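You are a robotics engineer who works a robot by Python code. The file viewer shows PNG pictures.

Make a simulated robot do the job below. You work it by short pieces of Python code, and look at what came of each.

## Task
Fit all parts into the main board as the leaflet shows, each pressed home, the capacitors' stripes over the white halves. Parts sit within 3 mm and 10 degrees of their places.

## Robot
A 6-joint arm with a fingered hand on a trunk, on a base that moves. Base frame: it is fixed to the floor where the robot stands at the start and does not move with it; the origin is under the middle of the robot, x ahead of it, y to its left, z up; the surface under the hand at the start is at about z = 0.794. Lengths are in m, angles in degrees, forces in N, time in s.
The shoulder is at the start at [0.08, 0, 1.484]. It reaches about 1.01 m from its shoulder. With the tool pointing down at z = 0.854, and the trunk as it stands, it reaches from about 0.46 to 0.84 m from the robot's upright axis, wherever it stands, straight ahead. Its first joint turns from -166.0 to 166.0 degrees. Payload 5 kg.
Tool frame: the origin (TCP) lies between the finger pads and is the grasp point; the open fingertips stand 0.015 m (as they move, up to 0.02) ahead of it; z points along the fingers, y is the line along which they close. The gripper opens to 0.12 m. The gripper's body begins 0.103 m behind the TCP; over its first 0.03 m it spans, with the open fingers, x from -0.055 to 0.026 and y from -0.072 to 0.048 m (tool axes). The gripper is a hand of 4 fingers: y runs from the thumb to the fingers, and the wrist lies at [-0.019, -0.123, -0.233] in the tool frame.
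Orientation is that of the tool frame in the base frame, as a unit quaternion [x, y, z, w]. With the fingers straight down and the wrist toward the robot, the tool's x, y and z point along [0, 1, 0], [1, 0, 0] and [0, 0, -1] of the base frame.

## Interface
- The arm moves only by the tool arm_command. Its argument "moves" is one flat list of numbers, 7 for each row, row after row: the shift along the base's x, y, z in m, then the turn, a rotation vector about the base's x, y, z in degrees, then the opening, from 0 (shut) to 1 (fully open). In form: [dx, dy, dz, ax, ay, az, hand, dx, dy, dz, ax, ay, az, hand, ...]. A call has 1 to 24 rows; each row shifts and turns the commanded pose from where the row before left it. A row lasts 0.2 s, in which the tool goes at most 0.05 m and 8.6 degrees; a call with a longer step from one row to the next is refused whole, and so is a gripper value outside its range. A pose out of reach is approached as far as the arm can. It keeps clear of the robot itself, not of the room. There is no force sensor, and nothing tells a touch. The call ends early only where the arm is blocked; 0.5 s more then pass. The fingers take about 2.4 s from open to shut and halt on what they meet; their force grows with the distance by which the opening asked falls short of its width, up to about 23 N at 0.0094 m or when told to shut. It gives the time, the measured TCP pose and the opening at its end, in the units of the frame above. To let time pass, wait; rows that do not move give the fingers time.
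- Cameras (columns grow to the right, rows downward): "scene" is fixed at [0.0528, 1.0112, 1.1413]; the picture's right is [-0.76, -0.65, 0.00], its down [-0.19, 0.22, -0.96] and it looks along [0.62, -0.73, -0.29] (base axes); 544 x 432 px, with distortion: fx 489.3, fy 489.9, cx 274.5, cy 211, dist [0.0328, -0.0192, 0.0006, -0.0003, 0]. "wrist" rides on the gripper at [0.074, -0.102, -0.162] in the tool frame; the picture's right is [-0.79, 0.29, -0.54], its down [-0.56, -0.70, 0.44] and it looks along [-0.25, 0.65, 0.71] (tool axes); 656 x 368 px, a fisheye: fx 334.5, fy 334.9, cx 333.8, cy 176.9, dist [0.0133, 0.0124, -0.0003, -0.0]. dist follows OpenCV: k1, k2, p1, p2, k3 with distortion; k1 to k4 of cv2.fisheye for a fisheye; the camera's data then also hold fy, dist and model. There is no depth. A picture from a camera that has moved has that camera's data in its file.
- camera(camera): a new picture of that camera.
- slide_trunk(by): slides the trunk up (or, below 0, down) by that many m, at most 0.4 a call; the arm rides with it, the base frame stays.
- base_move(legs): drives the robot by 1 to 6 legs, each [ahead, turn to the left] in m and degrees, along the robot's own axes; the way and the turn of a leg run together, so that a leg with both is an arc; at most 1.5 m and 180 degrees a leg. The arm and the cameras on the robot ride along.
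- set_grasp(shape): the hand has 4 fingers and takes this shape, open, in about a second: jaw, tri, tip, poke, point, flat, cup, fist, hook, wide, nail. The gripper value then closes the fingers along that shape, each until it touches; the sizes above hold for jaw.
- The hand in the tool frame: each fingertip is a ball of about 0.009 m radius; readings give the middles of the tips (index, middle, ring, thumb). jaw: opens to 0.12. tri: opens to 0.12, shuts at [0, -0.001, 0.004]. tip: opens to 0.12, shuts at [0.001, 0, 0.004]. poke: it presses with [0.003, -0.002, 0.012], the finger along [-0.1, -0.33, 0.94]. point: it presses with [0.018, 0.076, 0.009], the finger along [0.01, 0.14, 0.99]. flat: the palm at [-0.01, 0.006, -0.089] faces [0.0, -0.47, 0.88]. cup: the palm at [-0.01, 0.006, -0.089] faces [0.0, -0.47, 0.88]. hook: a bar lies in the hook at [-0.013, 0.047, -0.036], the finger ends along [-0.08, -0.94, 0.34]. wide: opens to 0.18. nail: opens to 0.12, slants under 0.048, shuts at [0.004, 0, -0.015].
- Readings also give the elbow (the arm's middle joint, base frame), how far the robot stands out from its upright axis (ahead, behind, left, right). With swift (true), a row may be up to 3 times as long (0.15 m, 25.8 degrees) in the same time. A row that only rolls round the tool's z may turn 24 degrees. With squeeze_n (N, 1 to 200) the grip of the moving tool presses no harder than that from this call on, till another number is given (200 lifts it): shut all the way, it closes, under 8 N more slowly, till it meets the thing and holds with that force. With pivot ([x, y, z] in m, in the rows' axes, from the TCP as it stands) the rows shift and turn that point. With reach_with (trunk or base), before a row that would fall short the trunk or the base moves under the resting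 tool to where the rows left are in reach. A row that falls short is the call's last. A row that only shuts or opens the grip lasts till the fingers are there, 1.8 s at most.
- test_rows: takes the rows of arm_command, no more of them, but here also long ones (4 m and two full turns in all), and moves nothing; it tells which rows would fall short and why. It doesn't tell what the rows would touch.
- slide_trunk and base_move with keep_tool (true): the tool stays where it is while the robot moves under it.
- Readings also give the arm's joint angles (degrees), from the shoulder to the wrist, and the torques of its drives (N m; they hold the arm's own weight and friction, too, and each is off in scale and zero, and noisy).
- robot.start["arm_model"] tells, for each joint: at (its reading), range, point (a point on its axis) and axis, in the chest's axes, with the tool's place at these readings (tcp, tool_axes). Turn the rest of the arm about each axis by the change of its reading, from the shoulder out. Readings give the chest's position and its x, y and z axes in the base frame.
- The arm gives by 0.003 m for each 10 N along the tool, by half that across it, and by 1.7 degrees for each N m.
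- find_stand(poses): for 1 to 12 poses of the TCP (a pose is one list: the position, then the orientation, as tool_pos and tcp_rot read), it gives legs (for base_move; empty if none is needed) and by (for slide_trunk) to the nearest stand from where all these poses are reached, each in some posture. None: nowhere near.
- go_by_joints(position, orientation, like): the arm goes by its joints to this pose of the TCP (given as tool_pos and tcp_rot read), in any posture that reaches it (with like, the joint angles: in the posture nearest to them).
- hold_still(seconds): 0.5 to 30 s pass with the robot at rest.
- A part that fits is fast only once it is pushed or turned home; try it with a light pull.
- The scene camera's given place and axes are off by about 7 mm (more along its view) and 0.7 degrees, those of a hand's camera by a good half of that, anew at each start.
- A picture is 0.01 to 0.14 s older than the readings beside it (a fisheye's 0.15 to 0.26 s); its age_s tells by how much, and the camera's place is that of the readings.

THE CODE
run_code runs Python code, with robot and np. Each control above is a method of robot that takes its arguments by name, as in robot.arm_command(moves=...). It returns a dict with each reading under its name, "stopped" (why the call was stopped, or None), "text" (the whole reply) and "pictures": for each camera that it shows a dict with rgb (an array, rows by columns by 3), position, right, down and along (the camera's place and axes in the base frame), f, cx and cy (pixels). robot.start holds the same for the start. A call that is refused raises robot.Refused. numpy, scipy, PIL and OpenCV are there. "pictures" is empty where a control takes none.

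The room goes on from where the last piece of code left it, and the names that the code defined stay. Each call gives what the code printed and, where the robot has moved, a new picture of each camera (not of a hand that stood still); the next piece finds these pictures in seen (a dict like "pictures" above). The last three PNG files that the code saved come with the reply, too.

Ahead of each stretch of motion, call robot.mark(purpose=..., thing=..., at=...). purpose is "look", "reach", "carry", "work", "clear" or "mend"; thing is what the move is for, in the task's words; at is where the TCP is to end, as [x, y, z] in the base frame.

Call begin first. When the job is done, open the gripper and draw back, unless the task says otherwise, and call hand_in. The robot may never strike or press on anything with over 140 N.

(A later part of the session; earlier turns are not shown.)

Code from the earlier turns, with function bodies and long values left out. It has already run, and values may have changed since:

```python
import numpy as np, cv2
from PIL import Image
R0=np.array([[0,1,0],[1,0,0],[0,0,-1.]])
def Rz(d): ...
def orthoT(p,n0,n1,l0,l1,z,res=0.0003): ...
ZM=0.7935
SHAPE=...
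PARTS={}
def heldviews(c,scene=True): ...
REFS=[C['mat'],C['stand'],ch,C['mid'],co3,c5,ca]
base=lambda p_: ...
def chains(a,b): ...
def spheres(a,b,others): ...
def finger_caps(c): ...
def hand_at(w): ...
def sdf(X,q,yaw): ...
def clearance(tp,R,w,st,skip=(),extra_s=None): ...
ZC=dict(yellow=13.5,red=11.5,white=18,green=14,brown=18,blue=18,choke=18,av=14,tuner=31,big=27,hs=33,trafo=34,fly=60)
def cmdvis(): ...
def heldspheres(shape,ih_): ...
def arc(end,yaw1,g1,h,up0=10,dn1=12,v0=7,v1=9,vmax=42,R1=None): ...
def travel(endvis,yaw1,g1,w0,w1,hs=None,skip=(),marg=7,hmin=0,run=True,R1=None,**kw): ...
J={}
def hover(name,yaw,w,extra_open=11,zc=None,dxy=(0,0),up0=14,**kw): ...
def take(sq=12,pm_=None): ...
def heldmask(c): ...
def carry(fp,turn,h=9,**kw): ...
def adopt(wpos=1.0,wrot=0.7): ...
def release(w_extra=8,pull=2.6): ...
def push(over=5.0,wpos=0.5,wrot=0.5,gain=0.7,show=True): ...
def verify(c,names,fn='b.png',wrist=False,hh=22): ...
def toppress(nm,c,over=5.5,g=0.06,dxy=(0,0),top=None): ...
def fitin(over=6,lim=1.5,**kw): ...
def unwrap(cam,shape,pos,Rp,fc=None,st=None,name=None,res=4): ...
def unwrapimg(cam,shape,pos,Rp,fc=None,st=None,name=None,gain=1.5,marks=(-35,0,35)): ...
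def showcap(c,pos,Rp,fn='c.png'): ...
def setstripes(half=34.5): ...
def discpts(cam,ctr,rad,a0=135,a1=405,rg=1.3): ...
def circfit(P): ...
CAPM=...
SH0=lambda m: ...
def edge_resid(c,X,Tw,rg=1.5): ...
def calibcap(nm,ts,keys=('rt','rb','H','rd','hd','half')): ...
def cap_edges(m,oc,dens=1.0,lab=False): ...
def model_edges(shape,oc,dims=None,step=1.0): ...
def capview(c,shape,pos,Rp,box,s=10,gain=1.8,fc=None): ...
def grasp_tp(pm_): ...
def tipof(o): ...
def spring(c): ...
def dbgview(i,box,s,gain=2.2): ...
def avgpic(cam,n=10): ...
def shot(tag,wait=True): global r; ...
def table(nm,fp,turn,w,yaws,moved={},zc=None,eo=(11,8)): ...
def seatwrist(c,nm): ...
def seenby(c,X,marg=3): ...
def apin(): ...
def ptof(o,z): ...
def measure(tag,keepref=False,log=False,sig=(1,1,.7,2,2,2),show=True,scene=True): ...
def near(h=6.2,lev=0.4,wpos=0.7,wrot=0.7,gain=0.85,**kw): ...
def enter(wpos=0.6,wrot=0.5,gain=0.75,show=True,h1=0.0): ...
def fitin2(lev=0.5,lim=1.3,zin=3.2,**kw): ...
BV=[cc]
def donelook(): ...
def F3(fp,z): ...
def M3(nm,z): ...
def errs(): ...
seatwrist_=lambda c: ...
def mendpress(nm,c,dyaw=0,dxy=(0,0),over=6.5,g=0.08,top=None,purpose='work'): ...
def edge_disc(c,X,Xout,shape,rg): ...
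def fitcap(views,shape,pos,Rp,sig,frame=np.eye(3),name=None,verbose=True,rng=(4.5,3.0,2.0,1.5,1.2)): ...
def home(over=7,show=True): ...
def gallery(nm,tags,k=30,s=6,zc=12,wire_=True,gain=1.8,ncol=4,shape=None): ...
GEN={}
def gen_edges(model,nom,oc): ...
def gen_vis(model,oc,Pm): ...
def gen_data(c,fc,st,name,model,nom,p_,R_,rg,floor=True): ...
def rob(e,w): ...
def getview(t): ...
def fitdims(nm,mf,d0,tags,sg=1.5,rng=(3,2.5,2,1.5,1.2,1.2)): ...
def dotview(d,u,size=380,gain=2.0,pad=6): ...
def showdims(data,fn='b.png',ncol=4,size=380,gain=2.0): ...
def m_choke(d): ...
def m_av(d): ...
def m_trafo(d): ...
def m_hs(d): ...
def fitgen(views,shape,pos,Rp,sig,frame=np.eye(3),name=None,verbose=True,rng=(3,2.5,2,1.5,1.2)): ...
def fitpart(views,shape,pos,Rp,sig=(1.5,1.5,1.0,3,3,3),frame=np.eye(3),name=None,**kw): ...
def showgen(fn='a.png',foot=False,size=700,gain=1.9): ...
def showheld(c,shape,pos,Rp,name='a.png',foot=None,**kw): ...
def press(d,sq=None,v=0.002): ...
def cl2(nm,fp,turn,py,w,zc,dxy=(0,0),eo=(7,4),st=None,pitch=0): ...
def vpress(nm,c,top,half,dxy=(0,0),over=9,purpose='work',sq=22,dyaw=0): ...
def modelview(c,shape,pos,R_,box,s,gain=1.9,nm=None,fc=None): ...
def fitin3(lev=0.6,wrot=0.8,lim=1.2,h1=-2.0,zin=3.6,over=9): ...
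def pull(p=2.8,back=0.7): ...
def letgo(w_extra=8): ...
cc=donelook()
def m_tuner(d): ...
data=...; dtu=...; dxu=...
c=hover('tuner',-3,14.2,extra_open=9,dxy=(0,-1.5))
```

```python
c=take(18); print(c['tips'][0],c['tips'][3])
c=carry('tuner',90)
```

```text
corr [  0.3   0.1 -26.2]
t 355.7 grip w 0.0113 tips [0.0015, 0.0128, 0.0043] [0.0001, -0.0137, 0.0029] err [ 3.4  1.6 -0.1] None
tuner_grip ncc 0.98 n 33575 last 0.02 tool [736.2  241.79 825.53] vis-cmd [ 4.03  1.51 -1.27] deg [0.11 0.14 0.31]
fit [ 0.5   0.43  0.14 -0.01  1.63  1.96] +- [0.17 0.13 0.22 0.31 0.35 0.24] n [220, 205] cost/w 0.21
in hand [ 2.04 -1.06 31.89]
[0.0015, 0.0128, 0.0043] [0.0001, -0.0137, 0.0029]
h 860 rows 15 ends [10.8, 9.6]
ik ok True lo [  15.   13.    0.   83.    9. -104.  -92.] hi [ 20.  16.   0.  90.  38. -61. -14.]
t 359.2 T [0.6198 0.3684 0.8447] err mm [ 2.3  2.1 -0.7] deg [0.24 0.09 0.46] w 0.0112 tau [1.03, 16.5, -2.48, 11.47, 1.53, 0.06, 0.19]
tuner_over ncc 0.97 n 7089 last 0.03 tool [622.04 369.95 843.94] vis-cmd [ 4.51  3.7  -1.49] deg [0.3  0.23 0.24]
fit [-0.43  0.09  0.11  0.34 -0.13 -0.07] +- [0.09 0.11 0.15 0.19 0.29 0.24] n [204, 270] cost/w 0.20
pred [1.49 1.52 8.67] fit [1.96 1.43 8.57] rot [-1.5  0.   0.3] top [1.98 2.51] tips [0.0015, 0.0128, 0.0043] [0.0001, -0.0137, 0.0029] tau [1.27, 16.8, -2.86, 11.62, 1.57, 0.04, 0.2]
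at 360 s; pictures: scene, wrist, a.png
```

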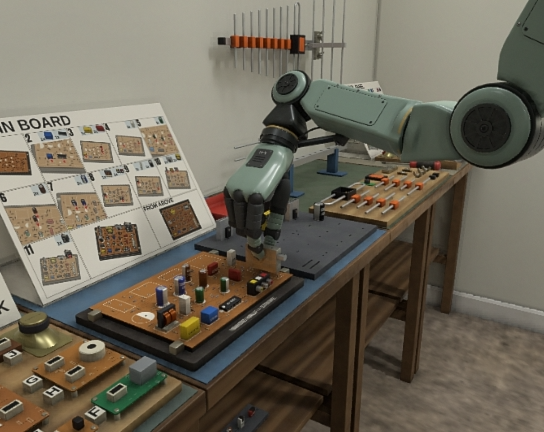

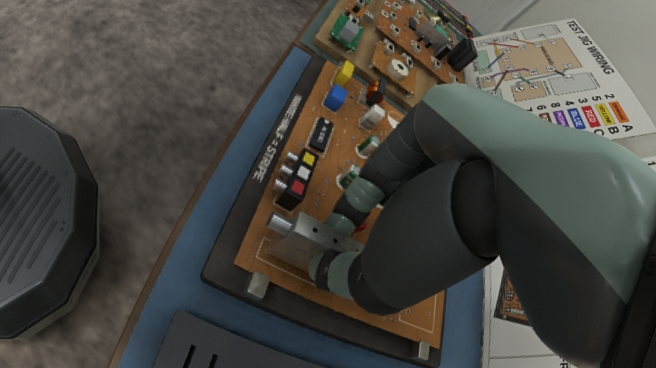

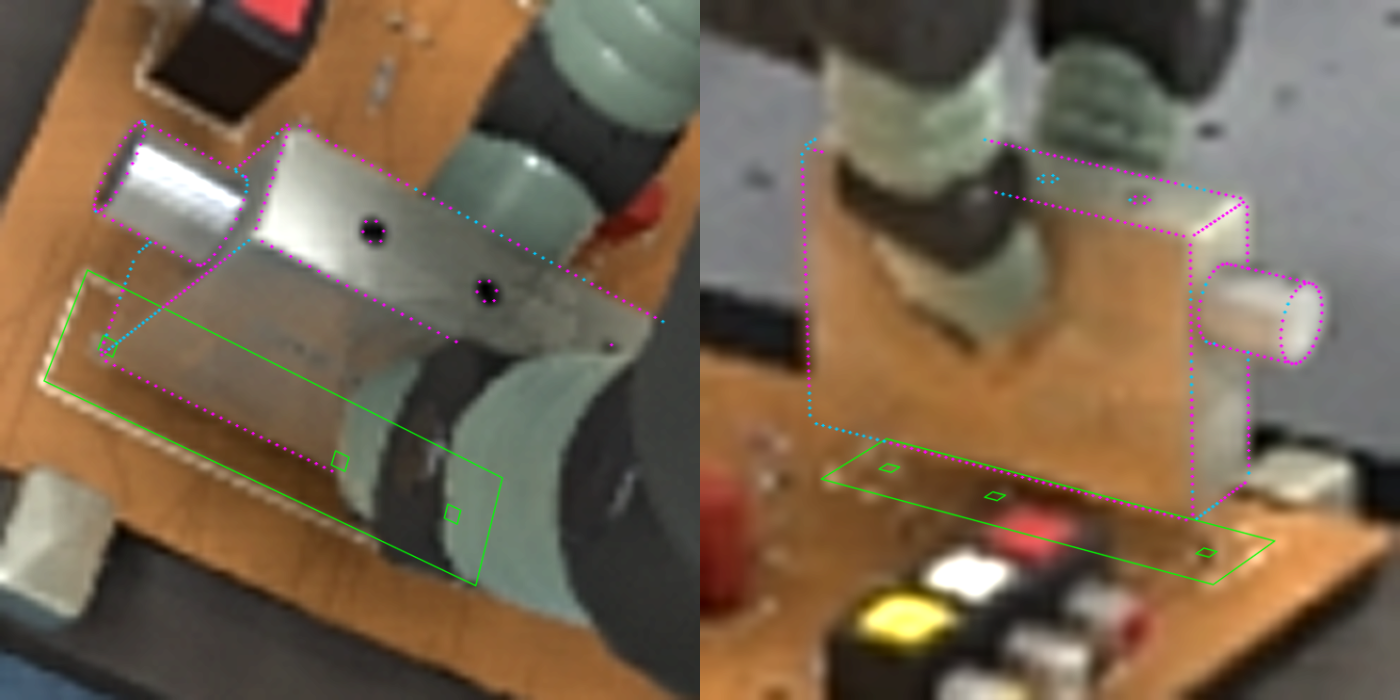

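```python
ok=fitin3(lev=0.9,wrot=0.95,h1=-1.0,over=8)
if ok: pull()
```

```text
align [-1.91 -2.21 -2.37] [ 1.4 -0.  -0.3]
tuner_near ncc 0.99 n 7731 last 0.03 tool [620.65 367.84 842.07] vis-cmd [ 4.74  3.46 -0.99] deg [ 0.05 -0.02  0.08]
fit [-0.08 -0.05  0.02  0.49 -0.09 -0.12] +- [0.09 0.09 0.14 0.18 0.28 0.23] n [200, 283] cost/w 0.20
pred [ 0.65 -0.03  6.69] fit [ 0.74 -0.28  6.68] rot [-0.9 -0.3 -0. ] top [0.54 0.35] tips [0.0015, 0.0128, 0.0043] [0.0001, -0.0137, 0.0029] tau [0.31, 16.26, -2.97, 10.66, 1.54, -0.06, 0.18]
last corr [-0.72  0.23 -0.7 ] [0.  0.  0.1]
tuner_in ncc 0.99 n 7826 last 0.04 tool [619.86 367.96 837.96] vis-cmd [4.49 3.42 2.58] deg [ 0.05 -0.11 -0.01]
fit [ 0.43 -0.56 -0.07  3.6   0.92 -0.63] +- [0.08 0.1  0.15 0.17 0.21 0.23] n [214, 240] cost/w 0.40
pred [-0.03 -0.05  2.57] fit [-0.97 -1.95  2.68] rot [-4.2  0.8  0.6] top [-0.4   0.94] tips [0.0015, 0.0128, 0.0043] [0.0001, -0.0137, 0.0029] tau [0.68, 13.13, -2.92, 7.91, 0.71, 0.4, 0.01]
entered to 2.6 spring 3.6
tuner_home ncc 0.98 n 7981 last 0.02 tool [620.53 367.53 833.99] vis-cmd [4.87 3.06 5.7 ] deg [ 0.14 -0.19 -0.02]
fit [ 0.06  0.05 -0.64 -0.18  0.27  0.3 ] +- [0.07 0.11 0.16 0.16 0.19 0.21] n [211, 241] cost/w 0.28
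pred [-0.07 -1.95 -1.31] fit [-0.24 -1.83 -0.68] rot [-3.2  0.8  0.1] top [0.32 0.37] tips [0.0015, 0.0128, 0.0043] [0.0001, -0.0137, 0.0029] tau [0.2, 9.36, -2.92, 5.37, 0.0, 0.43, 0.04]
spring 6.7 SEATED
tuner_pull ncc 0.98 n 7904 last 0.02 tool [620.62 367.22 835.44] vis-cmd [ 5.16  2.7  -2.34] deg [ 0.08  0.12 -0.01]
fit [ 0.12  0.37  0.73  0.05 -0.07  0.29] +- [0.07 0.11 0.17 0.17 0.2  0.21] n [211, 243] cost/w 0.30
pred [-0.16 -2.29  0.15] fit [-0.23 -1.92 -0.57] rot [-3.5  0.8  0.2] top [0.31 0.51] tips [0.0024, 0.0133, 0.0052] [0.0002, -0.013, 0.0027] tau [0.7, 17.79, -3.21, 11.89, 2.17, -0.13, 0.23]
pull: tool rose 1.45 spring -1.3
at 366 s; pictures: scene, wrist, a.png
```

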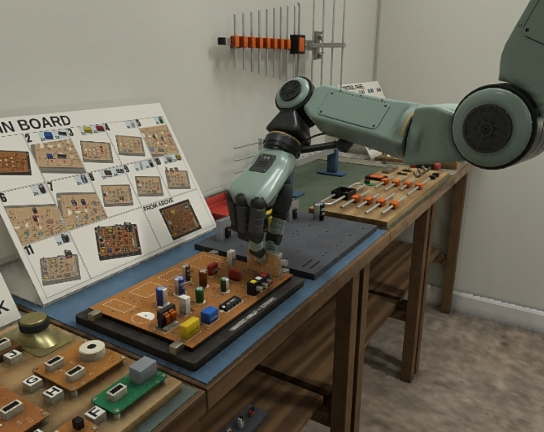

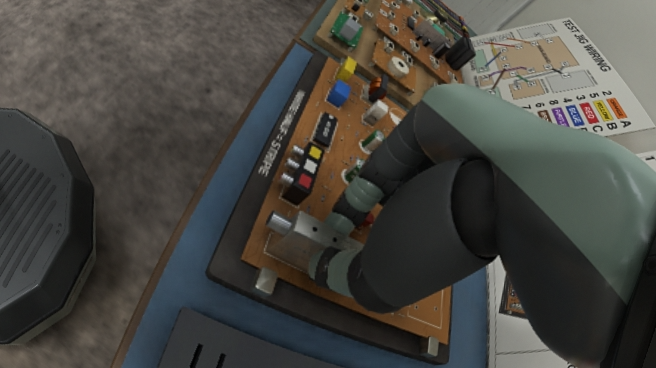

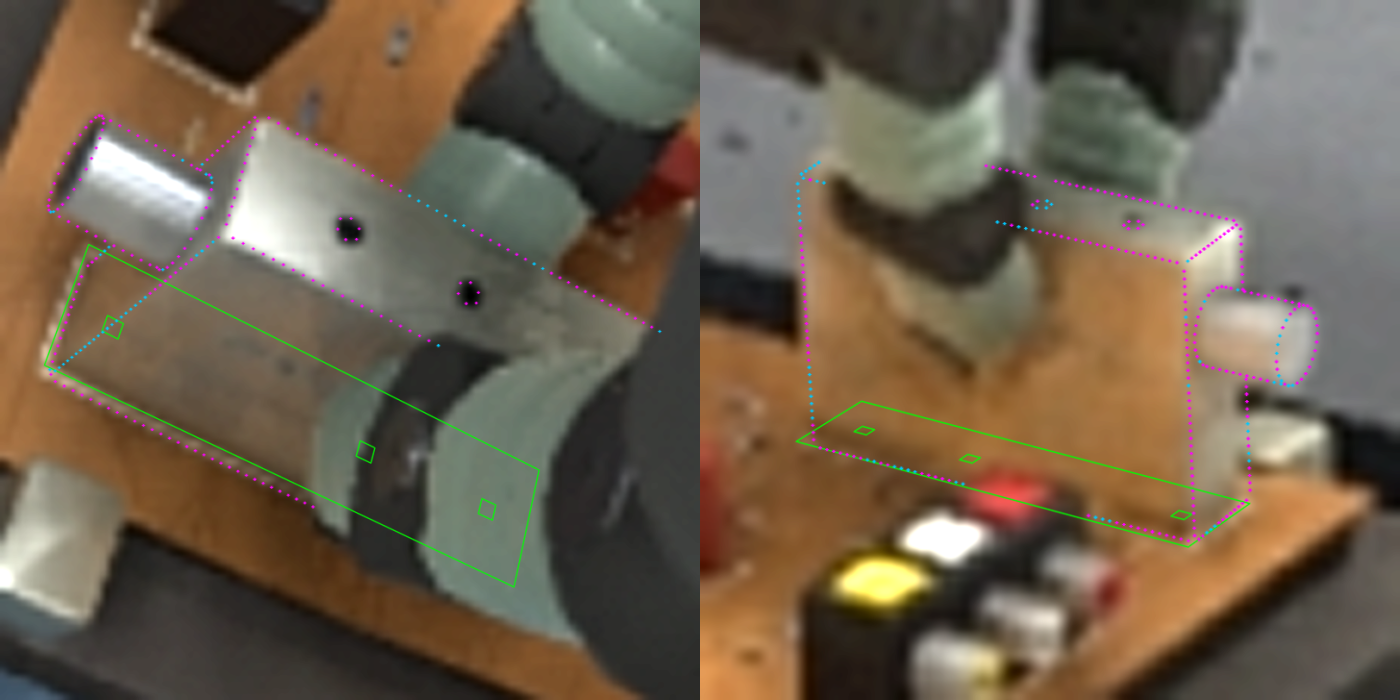

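```python
letgo(8); cc=donelook()
o=fitpart(heldviews(cc),'tuner',J['tgt'],Rz(90),sig=(.3,.3,1.0,.5,.5,.5),name='tuner',rng=(1.0,1.0,0.8)); print((o[0]-J['tgt']).round(2),ptof(o,39.7)); showgen(foot=True)
for py in(-135,-130,-125,-120): cl2('big','big',180,py,25,27,eo=(10,6))
for py in(-58,-55,-52): cl2('big','big',180,py,25,29,eo=(10,6))
```

```text
t 367.2 grip w 0.0229 tips [0.0021, 0.02, 0.0049] [0.0006, -0.021, 0.0036] err [ 3.4  1.4 -0.2] None
tuner_done ncc 0.99 n 8299 last 0.02 tool [620.58 367.38 837.14] vis-cmd [ 5.13  2.86 -0.65] deg [ 0.07  0.07 -0.01]
fit [ 0.07 -0.17 -0.22 -1.    0.6   0.1 ] +- [0.07 0.09 0.14 0.16 0.19 0.18] n [230, 219] cost/w 0.24
[-0.17 -0.57 -0.22] [ 0.25  0.13 39.47]
big big -135>45 w 25 zc 27 (12.6, 'hs2') (11.9, 'white2') [ 18. -87. 123.] [ 83. -65. -33.]
big big -130>50 w 25 zc 27 (14.8, 'hs2') (10.7, 'blue2') [ 31. -90. 115.] [ 82. -66. -40.]
big big -125>55 w 25 zc 27 (17.2, 'hs2') (8.7, 'blue2') [ 38. -90. 109.] [ 80. -68. -46.]
big big -120>60 w 25 zc 27 (19.7, 'hs2') (6.7, 'blue2') [ 44. -90. 104.] [ 78. -70. -51.]
big big -58>122 w 25 zc 29 (36.6, 'hs2') (5.8, 'blue2') [ 77. -64.  36.] [  36.  -92. -113.]
big big -55>125 w 25 zc 29 (35.1, 'hs2') (6.9, 'blue2') [ 78. -63.  32.] [  32.  -92. -116.]
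big big -52>128 w 25 zc 29 (33.5, 'hs2') (8.1, 'blue2') [ 78. -62.  28.] [  28.  -92. -120.]
at 367 s; pictures: scene, wrist, a.png
```

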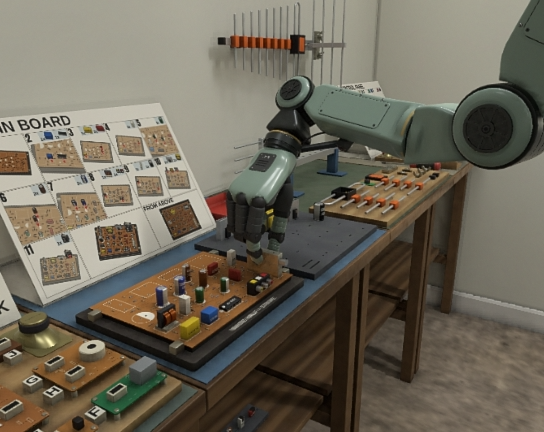

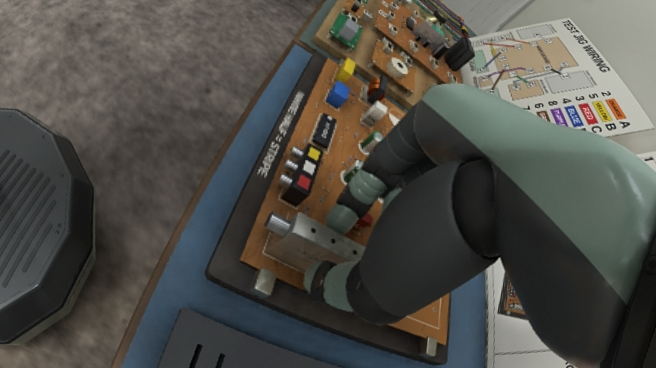

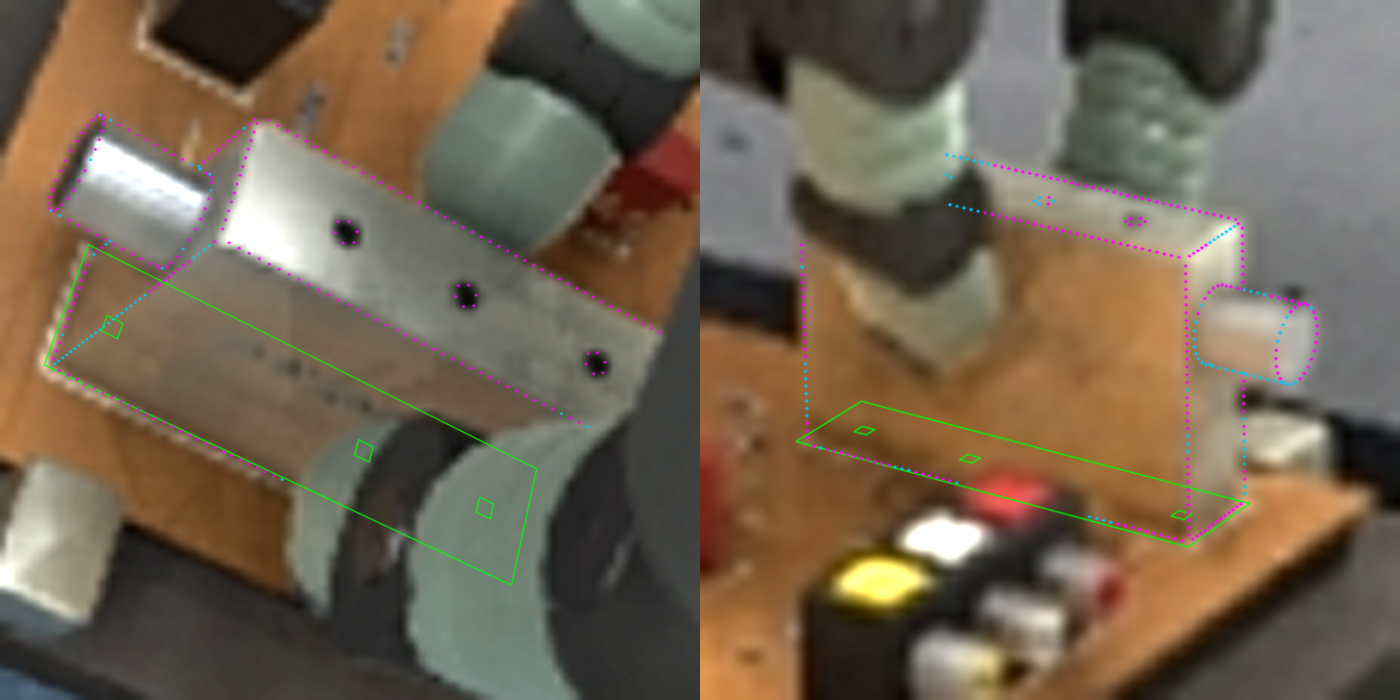

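```python
ZC['big']=29
c=hover('big',-58,25,extra_open=11,up0=22)
Image.fromarray(capview(c,'big',J['pm'],np.eye(3),(265,205,365,305),7,fc=finger_caps(c))).save('c.png'); print(c['tips'][0],c['tips'][3],errs())
verify(c,['tuner'])
```

```text
h 869 rows 21 ends [3.0, 10.0]
ik ok True lo [  15.    8.    0.   81.  -20. -104.  -93.] hi [ 30.  18.   0.  98.  39. -67.  34.]
t 371.9 T [0.6833 0.0381 0.8516] err mm [2.4 0.7 1.6] deg [ 0.05 -0.22  0.21] w 0.0351 tau [0.89, 19.59, -2.56, 12.73, -0.51, 1.37, 0.21]
big_hover ncc 0.93 n 23273 last 0.06 tool [683.25  38.13 849.19] vis-cmd [ 2.37  0.81 -0.8 ] deg [ 0.09 -0.34  0.42]
fit [ 0.17  0.11 -0.01  0.26  0.05  0.01] +- [0.04 0.15 0.21 0.17 0.15 0.35] n [231, 147] cost 32.2
part [682.93  40.83 793.49] map [682.78  40.59 793.5 ]
[0.0008, 0.0265, 0.005] [-0.0005, -0.0278, 0.0028] (array([2.8, 0.7, 1.7]), array([ 0.05, -0.22,  0.32]), [27.9, 17.8, 0.0, 81.5, -19.6, -67.5, 33.8], [0.6693, 0.1446, 0.8517])
seat tuner [ 0.3  -0.2   0.19] [-0.8 -0.3 -0. ] 0.18
at 372 s; pictures: scene, wrist, c.png, b.png
```

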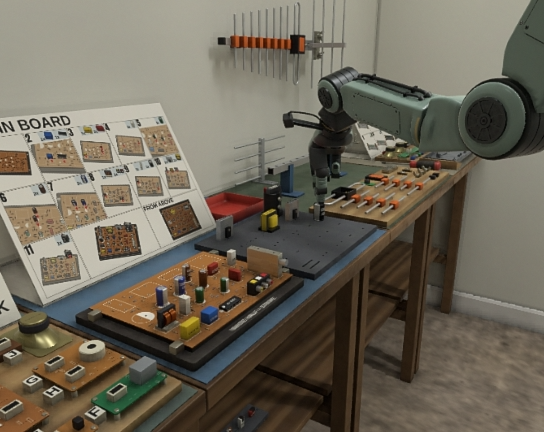

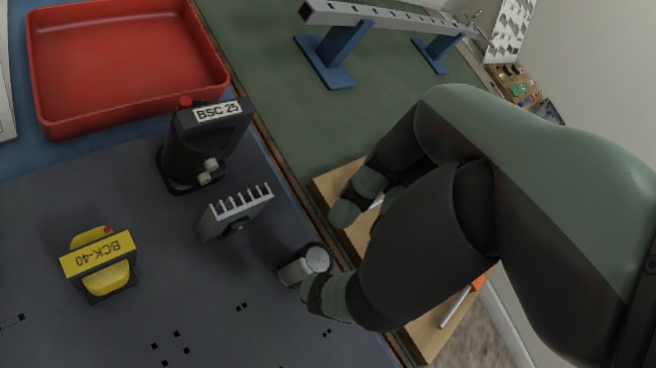

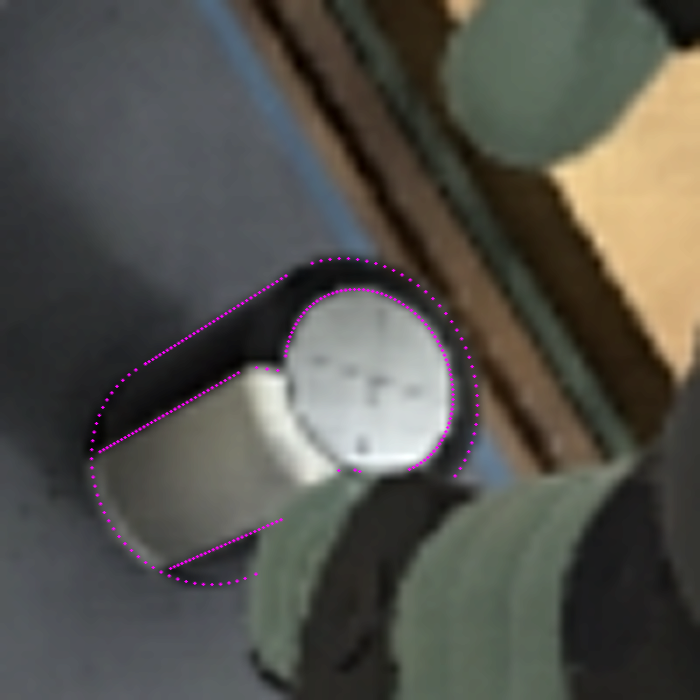

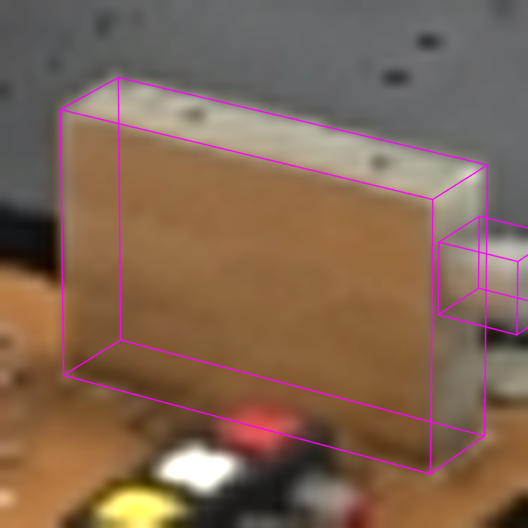

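```python
J['dxy']=(Rz(-58)@R0@[0.6,-0.4,0])[:2]
c=take(18); print(c['tips'][0],c['tips'][3])
c=carry('big',180); print(errs())
```

```text
corr [ -1.    1.2 -22.2]
t 375.1 grip w 0.0198 tips [0.0015, 0.0182, 0.0052] [0.0, -0.0203, 0.0032] err [ 2.9  0.7 -0.5] None
big_grip ncc 0.98 n 28178 last 0.03 tool [681.85  39.61 825.53] vis-cmd [ 1.92  1.09 -2.27] deg [ 0.17 -0.29  0.43]
fit [-0.32  0.39 -0.11  1.47  0.29 -0.9 ] +- [0.05 0.18 0.22 0.33 0.26 0.5 ] n [203, 122] cost 28.7
in hand [ 1.46 -1.57 32.14]
[0.0015, 0.0182, 0.0052] [0.0, -0.0203, 0.0032]
h 877 rows 28 ends [35.1, 12.3]
ik ok True lo [ -11.    9.    0.   43.  -20. -101. -111.] hi [ 28.  40.   0.  98.  37. -64.  35.]
t 381.7 T [0.6782 0.5765 0.8448] err mm [ 1.3  0.3 -0.8] deg [0.   0.   0.37] w 0.0198 tau [0.61, 24.44, -2.31, 10.91, 1.45, -0.31, 0.19]
big_over ncc 0.87 n 21510 last 0.05 tool [681.02 580.38 844.56] vis-cmd [ 4.18  4.15 -1.06] deg [ 0.07 -0.07  0.17]
fit [-0.47  0.52  0.81  0.7   0.18  0.3 ] +- [0.07 0.09 0.12 0.51 0.25 0.53] n [184, 84] cost 31.0
pred [0.07 0.28 9.03] fit [0.28 0.64 8.22] rot [-1.9 -0.9 -0.1] top [-0.29  1.86] tips [0.0015, 0.0182, 0.0052] [0.0, -0.0203, 0.0032] tau [1.25, 23.73, -2.59, 10.18, 1.4, -0.42, 0.19]
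(array([ 1.3,  0.4, -0.6]), array([0.  , 0.  , 0.37]), [-10.6, 40.6, 0.0, 42.3, 34.3, -96.8, -111.7], [0.5795, 0.6757, 0.845])
at 382 s; pictures: scene, wrist, a.png
```

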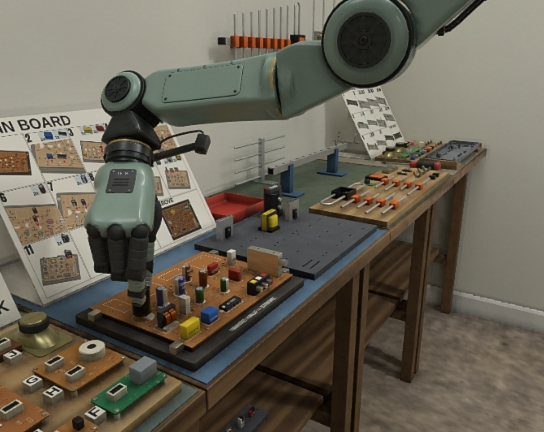

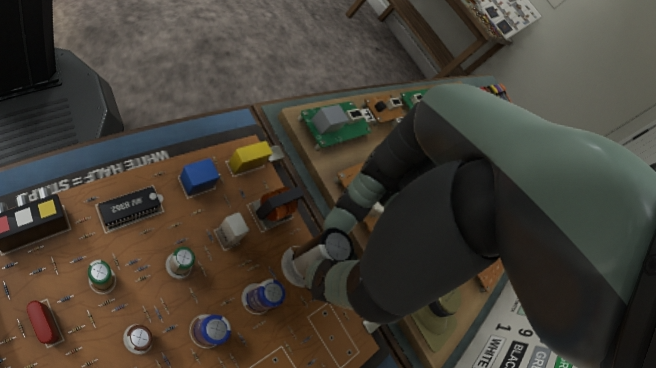

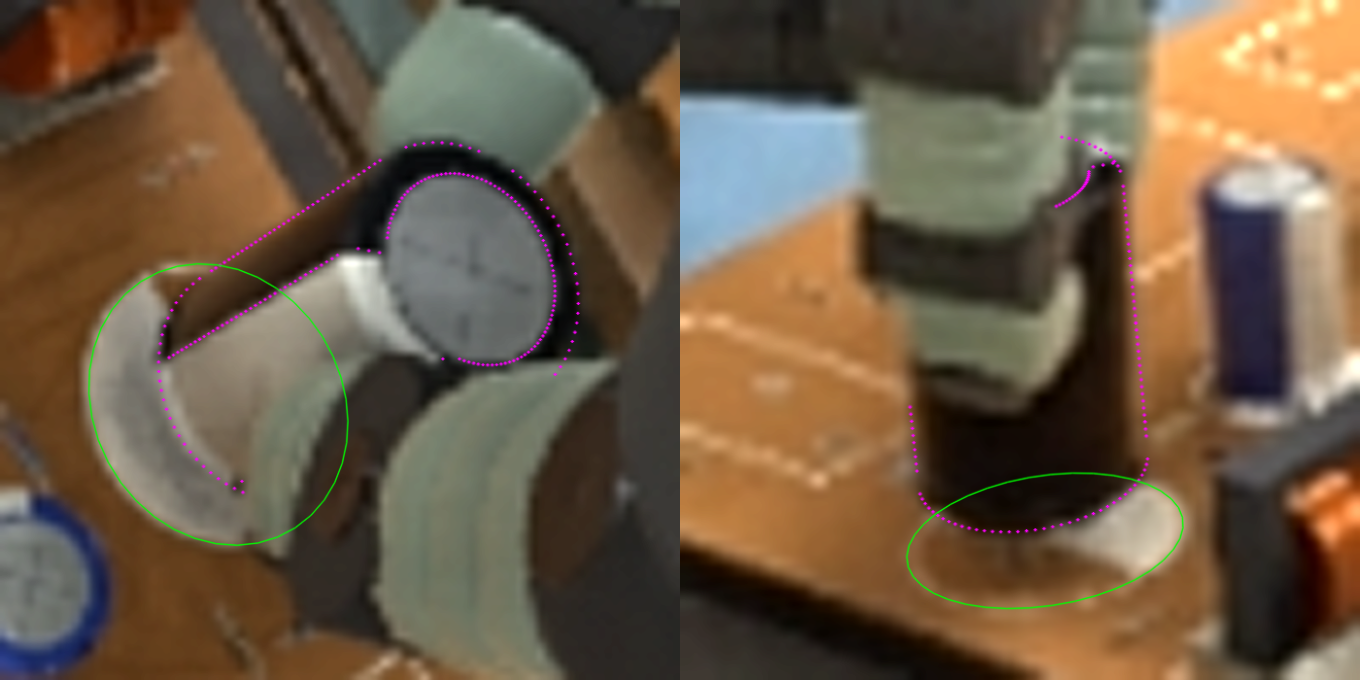

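```python
BV.append(c)
for nm in('green1','green2','brown2','blue1','blue2','white2','choke'): seatwrist(c,nm)
ok=fitin3(lev=0.8,wrot=0.9,h1=-1.0,over=8); print(errs())
if ok: pull()
```

```text
wrist seat green1 [-0.12 -0.1   0.45] [-0.5  0.6  0.4] 0.18
wrist seat green2 [0.16 0.01 1.25] [-0.3 -0.8  0. ] 0.25
wrist seat brown2 [-0.14 -0.06  0.98] [-0.9  0.1 -0. ] 0.33
wrist seat blue1 [-0.01 -0.17 -1.24] [-0.5  0.3  0.2] 0.21
wrist seat blue2 [-0.09 -0.04  0.74] [-0.1  0.2 -1.2] 0.27
wrist seat white2 [-0.05 -0.18 -0.01] [-0.3 -0.7  0.6] 0.32
wrist seat choke [-0.21 -0.02  1.11] [0.2 0.3 0.2] 0.45
align [ 0.16 -1.46 -2.11] [1.5 0.7 0.1]
big_near ncc 0.99 n 25906 last 0.02 tool [681.64 579.36 843.43] vis-cmd [ 4.66  4.39 -0.08] deg [0.13 0.14 0.11]
fit [ 0.27 -0.02  0.06  0.22 -0.04  1.05] +- [0.06 0.08 0.11 0.47 0.25 0.5 ] n [181, 94] cost 32.5
pred [0.36 0.45 7.19] fit [0.2  0.2  7.12] rot [-0.5 -0.1 -1.1] top [0.15 0.51] tips [0.0015, 0.0182, 0.0052] [0.0011, -0.0198, 0.0031] tau [1.05, 23.49, -2.72, 10.13, 1.28, -0.33, 0.28]
last corr [-0.27 -0.33 -0.7 ] [0.  0.  0.6]
big_in ncc 0.98 n 26861 last 0.04 tool [682.23 579.11 839.04] vis-cmd [5.46 4.38 3.68] deg [0.27 0.01 0.43]
fit [ 0.18  0.39 -0.67  0.54  1.31  0.54] +- [0.06 0.09 0.11 0.5  0.26 0.5 ] n [186, 89] cost 32.5
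pred [0.94 0.11 2.75] fit [ 0.2  -0.26  3.44] rot [-1.4  0.6 -0.2] top [0.61 0.67] tips [0.0015, 0.0182, 0.0052] [0.0011, -0.0198, 0.0031] tau [1.1, 20.14, -2.66, 7.26, 0.36, 0.41, 0.02]
entered to 2.7 spring 3.8
big_home ncc 0.98 n 27411 last 0.01 tool [682.74 579.93 835.42] vis-cmd [6.32 5.45 7.61] deg [ 0.33 -0.14  0.28]
fit [ 1.28  0.17 -0.55  1.04 -0.01 -0.08] +- [0.06 0.09 0.11 0.52 0.26 0.48] n [183, 81] cost 33.0
pred [ 0.93  0.66 -0.31] fit [ 0.07 -0.35  0.24] rot [-2.  -0.3 -0.2] top [-0.1   0.94] tips [0.0041, 0.0183, 0.0054] [0.002, -0.0193, 0.0029] tau [0.1, 15.32, -2.48, 4.85, -0.28, 0.38, -0.07]
spring 7.7 SEATED
(array([3.4, 2.9, 8.9]), array([ 0.28, -0.09,  0.52]), [-9.9, 43.5, 0.0, 34.2, 35.4, -93.9, -115.9], [0.581, 0.6767, 0.8367])
big_pull ncc 0.98 n 27086 last 0.02 tool [682.21 579.79 836.57] vis-cmd [ 5.54  5.14 -1.72] deg [0.15 0.04 0.24]
fit [ 1.18 -0.02  0.55  1.43 -0.81 -0.65] +- [0.06 0.08 0.12 0.49 0.24 0.49] n [194, 86] cost 39.8
pred [0.3  0.43 0.85] fit [ 0.05 -0.58  0.3 ] rot [-2.1 -1.   0.3] top [-0.58  0.74] tips [0.004, 0.0165, 0.0048] [0.0019, -0.0203, 0.0029] tau [1.37, 24.4, -2.51, 8.61, 1.35, -1.38, 0.23]
pull: tool rose 1.15 spring -1.6
at 388 s; pictures: scene, wrist, a.png
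```

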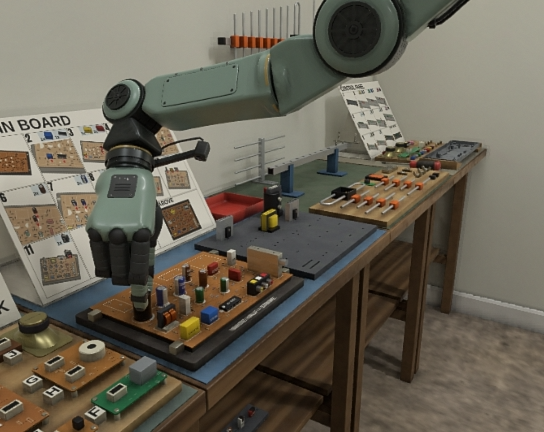

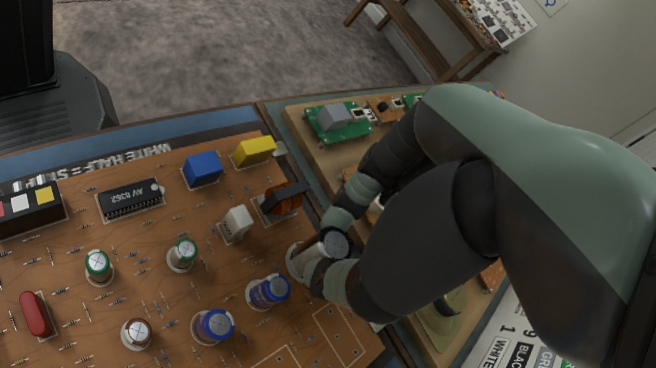

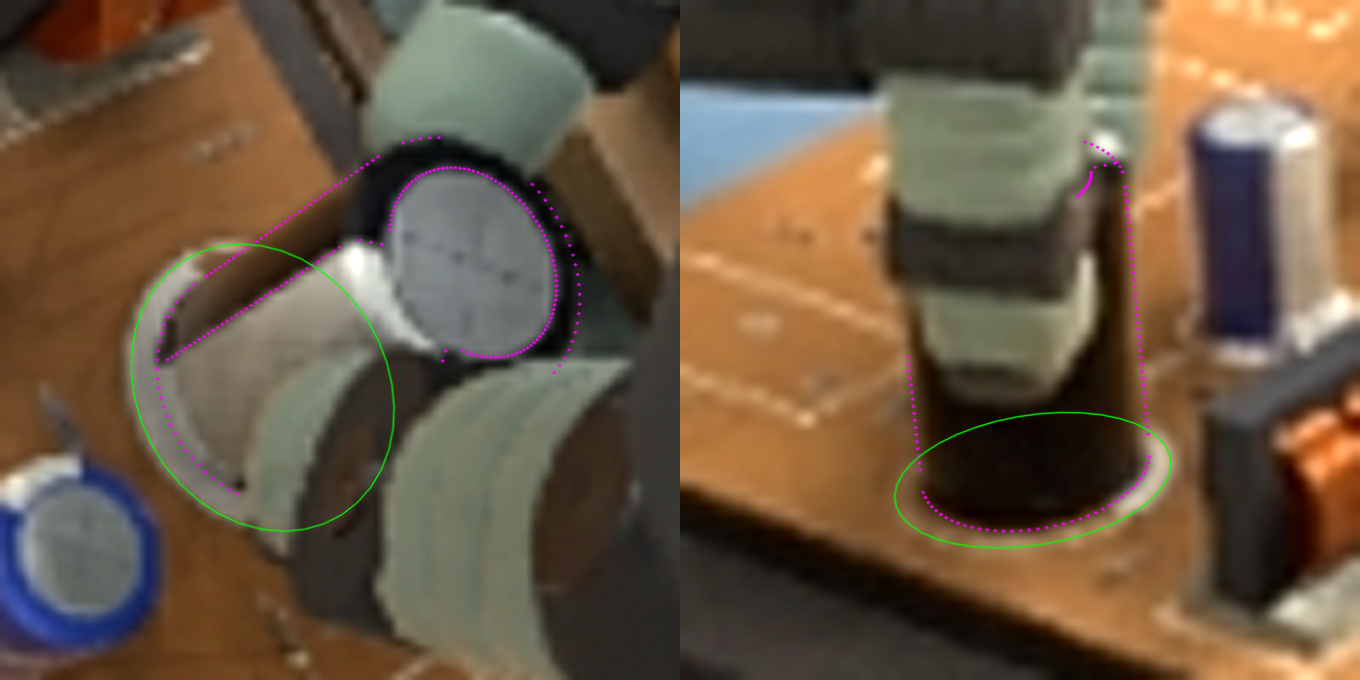

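```python
letgo(6); cc=donelook(); seatwrist(cc,'big')
RF={x['tag']:x for x in REFS}
def m_hs(d):
    n1=d['n0']+d['pt']
    return [('b',(d['n0']+d['pt']/2,0,d['H']/2),(d['pt'],d['L'],d['H']),1)]+[('b',((n1+d['n0']+d['D'])/2,k*(d['L']-1.5)/6,d['H']/2),(d['D']-d['pt'],1.5,d['H']),1) for k in range(-3,4)]+[('b',(d['n0']-d['tn']/2,0,(d['t0']+d['t1'])/2),(d['tn'],d['tl'],d['t1']-d['t0']),1)]
d0=dict(n0=-0.3,pt=3.0,L=42,H=41.2,D=11.1,tn=4.4,tl=14.5,t0=2.5,t1=22.9)
dx1,dh1,data1=fitdims('hs1',m_hs,d0,['mat','green1_hover','brown1_hover','s:big_hover','blue2_hover','tuner_hover'],sg=np.r_[2,2,0.02,[0.7]*8],rng=(2,1.5,1.2,1.2))
dx2,dh2,data2=fitdims('hs2',m_hs,d0,['mat','green2_hover','brown2_hover','big_hover','s:tuner_over','tuner_hover'],sg=np.r_[2,2,0.02,[0.7]*8],rng=(2,1.5,1.2,1.2))
showdims(data1+data2,'a.png')
Image.fromarray(np.hstack([gallery('fly',['big_hover'],k=64,s=6,zc=35,wire_=False,gain=3.0,ncol=1),gallery('fly',['s:tuner_over'],k=64,s=6,zc=35,wire_=False,gain=2.5,ncol=1)])).save('b.png')
```

```text
t 389.6 grip w 0.0299 tips [0.0011, 0.0241, 0.0053] [0.0, -0.0255, 0.0033] err [ 3.1  2.  -1.5] None
big_done ncc 0.98 n 27184 last 0.01 tool [681.26 579.38 837.36] vis-cmd [ 4.59  4.73 -0.94] deg [0.17 0.14 0.39]
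wrist seat big [ 0.01 -0.15  0.93] [-0.3 -0.5 -0.6] 0.31
hs1 [-0.28 -0.58] {'n0': -0.3, 'pt': 3.19, 'L': 41.87, 'H': 41.56, 'D': 11.14, 'tn': 4.33, 'tl': 14.46, 't0': 2.56, 't1': 23.07} cost/w 0.28
hs2 [-0.58  0.35] {'n0': -0.3, 'pt': 3.37, 'L': 41.79, 'H': 41.28, 'D': 11.16, 'tn': 4.43, 'tl': 14.35, 't0': 2.59, 't1': 22.88} cost/w 0.40
at 390 s; pictures: scene, wrist, a.png, b.png
```

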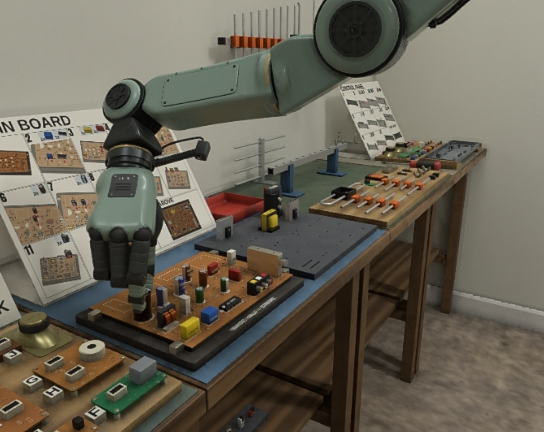

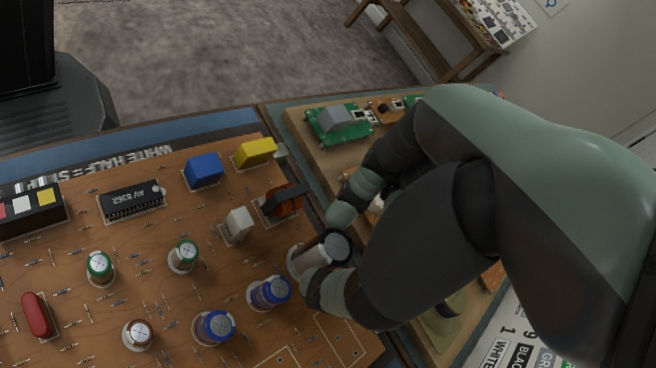

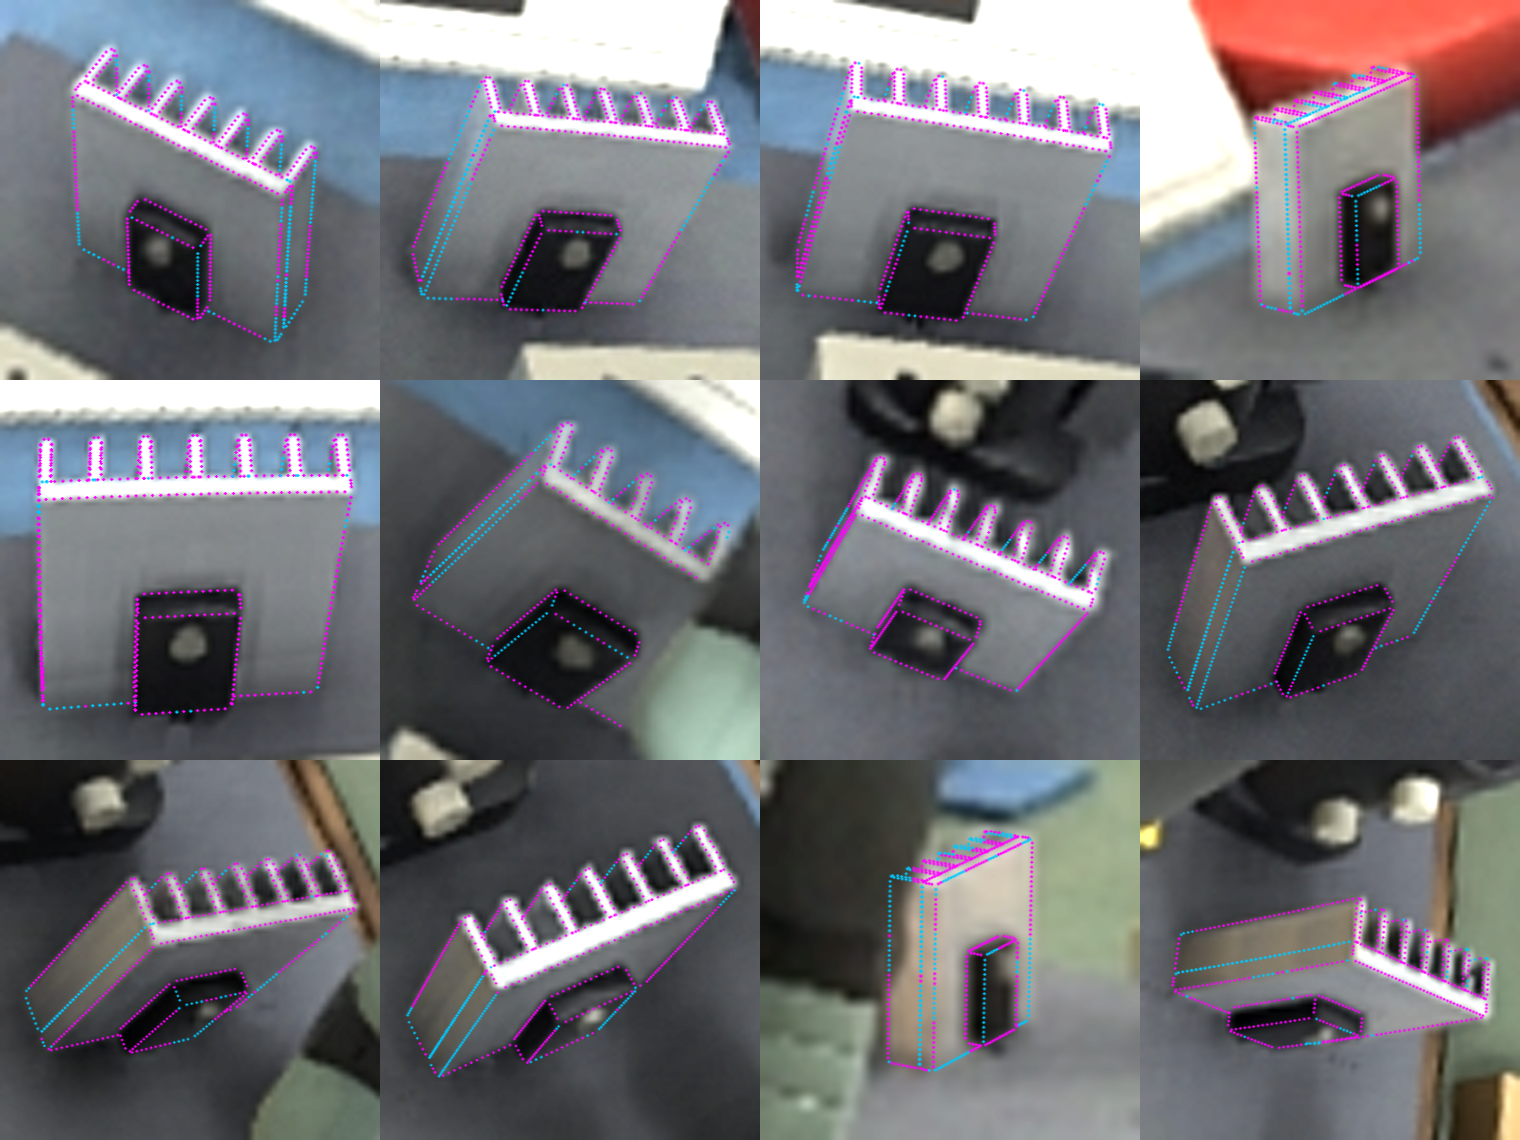

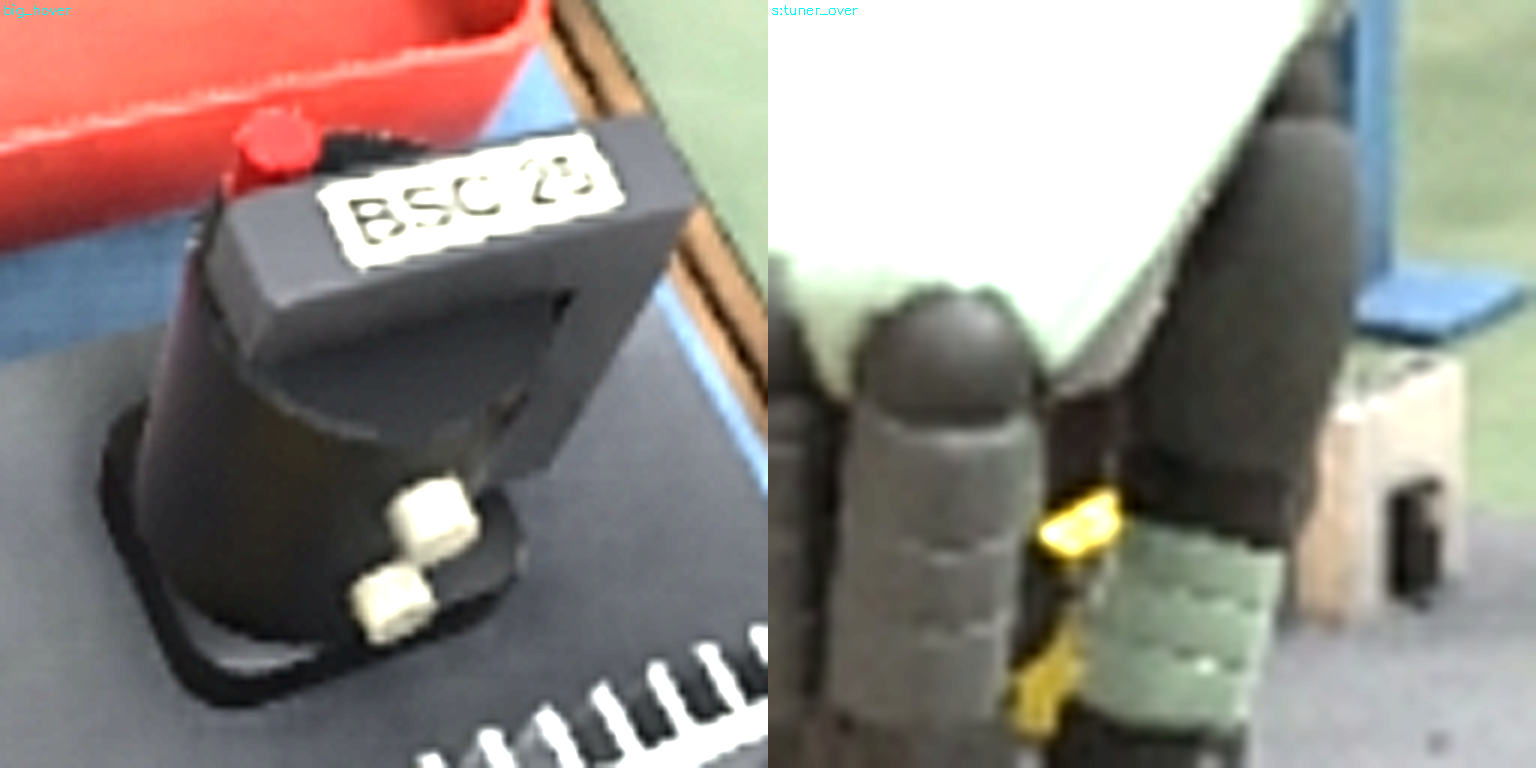

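```python
PARTS['hs1']['p']=PARTS['hs1']['p']+[*dx1,0]; PARTS['hs2']['p']=PARTS['hs2']['p']+[*dx2,0]
dh=dict(n0=-0.3,pt=3.2,L=41.9,H=41.4,D=11.1,tn=4.4,tl=14.4,t0=2.6,t1=23.0); GEN['hs']=m_hs(dh)
SHAPE['hs']=[('b',5.25,0,0,41.4,11.1,41.9,1),('b',-3.5,0,2,23,6.4,14.4,0)]; ZC['hs']=33.5
ims=[]
for t,(l0,l1) in(('brown1_over',(0.38,0.66)),('brown2_hover',(0.0,0.38))):
    im=orthoT(RF[t],0.74,0.92,l0,l1,ZM-0.012,0.0005).copy()
    for n in range(760,920,20): y=int((920-n)*2); cv2.line(im,(0,y),(12,y),(255,255,0),1); cv2.putText(im,str(n),(14,y+4),0,0.4,(255,255,0))
    ims.append(np.clip(im[:360]*1.6,0,255).astype(np.uint8))
Image.fromarray(np.hstack(ims)).save('b.png')
cl2('hs1','hsL',90,-3,11.1,33.5,(5.25,2.4),eo=(10,8))
SHAPE['fly']=[('b',0,0,0,6,40,50,0),('c',0,3,0,59,38,38,0),('b',0,-6,18,68,14,52,0),('b',-22,0,16,48,12,10,0),('c',11,10,58,68,10,10,0)]
cl2('hs2','hsR',0,-91,41.9,32,(4,0),eo=(10,8))
```

```text
hs1 hsL -3>87 w 11.1 zc 33.5 (64.3, 'trafo') (20.2, 'clip745606') [ 72. -57. -12.] [ 48. -78. -84.]
hs2 hsR -91>-91 w 41.9 zc 32 (17.2, 'trafo') (33.3, 'brown1') [ 53. -78.  80.] [ 41. -95. 113.]
at 390 s; pictures: b.png
```

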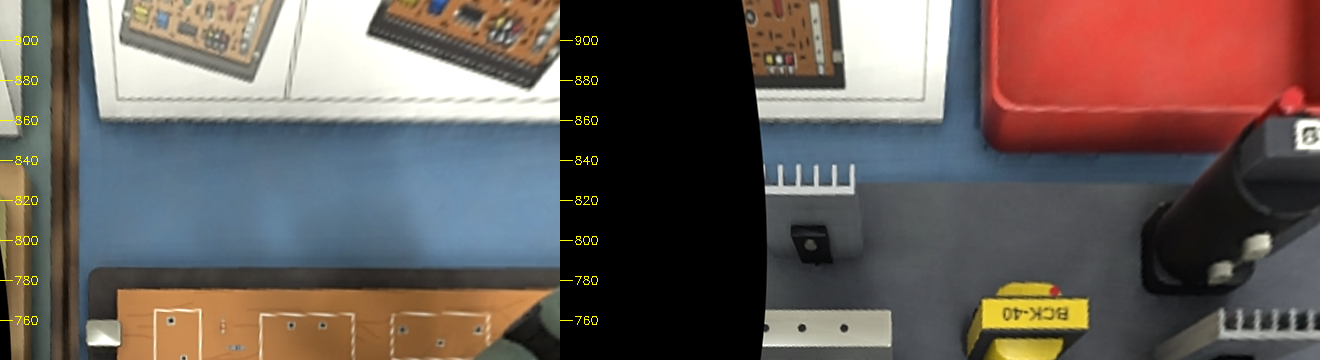

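```python
c=hover('hs1',-3,11.1,extra_open=11,dxy=(5.25,2.4),up0=20)
showgen(); print(c['tips'][0],c['tips'][3],errs())
verify(c,['big'])
```

```text
h 869 rows 19 ends [2.1, 10.0]
ik ok True lo [ -10.   20.    0.   36.    7. -100. -115.] hi [ 15.  43.   0.  81.  38. -61. -11.]
t 393.9 T [0.7877 0.25   0.854 ] err mm [ 1.9  1.  -0.3] deg [ 0.16 -0.02  0.48] w 0.0219 tau [0.14, 19.95, -3.2, 12.65, 0.41, 1.53, 0.07]
hs1_hover ncc 0.93 n 20161 last 0.04 tool [788.92 249.39 853.19] vis-cmd [ 3.11  0.35 -1.16] deg [ 0.33 -0.15  0.39]
fit [-0.09  0.08  0.45  0.15  0.06  0.14] +- [0.11 0.09 0.19 0.15 0.14 0.26] n [318, 350] cost/w 0.29
part [784.92 248.74 793.95] map [785.04 248.59 793.5 ]
[0.0005, 0.0207, 0.005] [-0.0001, -0.0219, 0.0037] (array([ 1.9,  1.2, -0.3]), array([ 0.14, -0.18,  0.48]), [14.6, 21.6, 0.0, 76.2, 7.5, -61.3, -12.0], [0.7388, 0.3705, 0.854])
seat big [ 0.11 -0.35  0.22] [-0.4 -0.3  0. ] 0.3
at 394 s; pictures: scene, wrist, a.png, b.png
```

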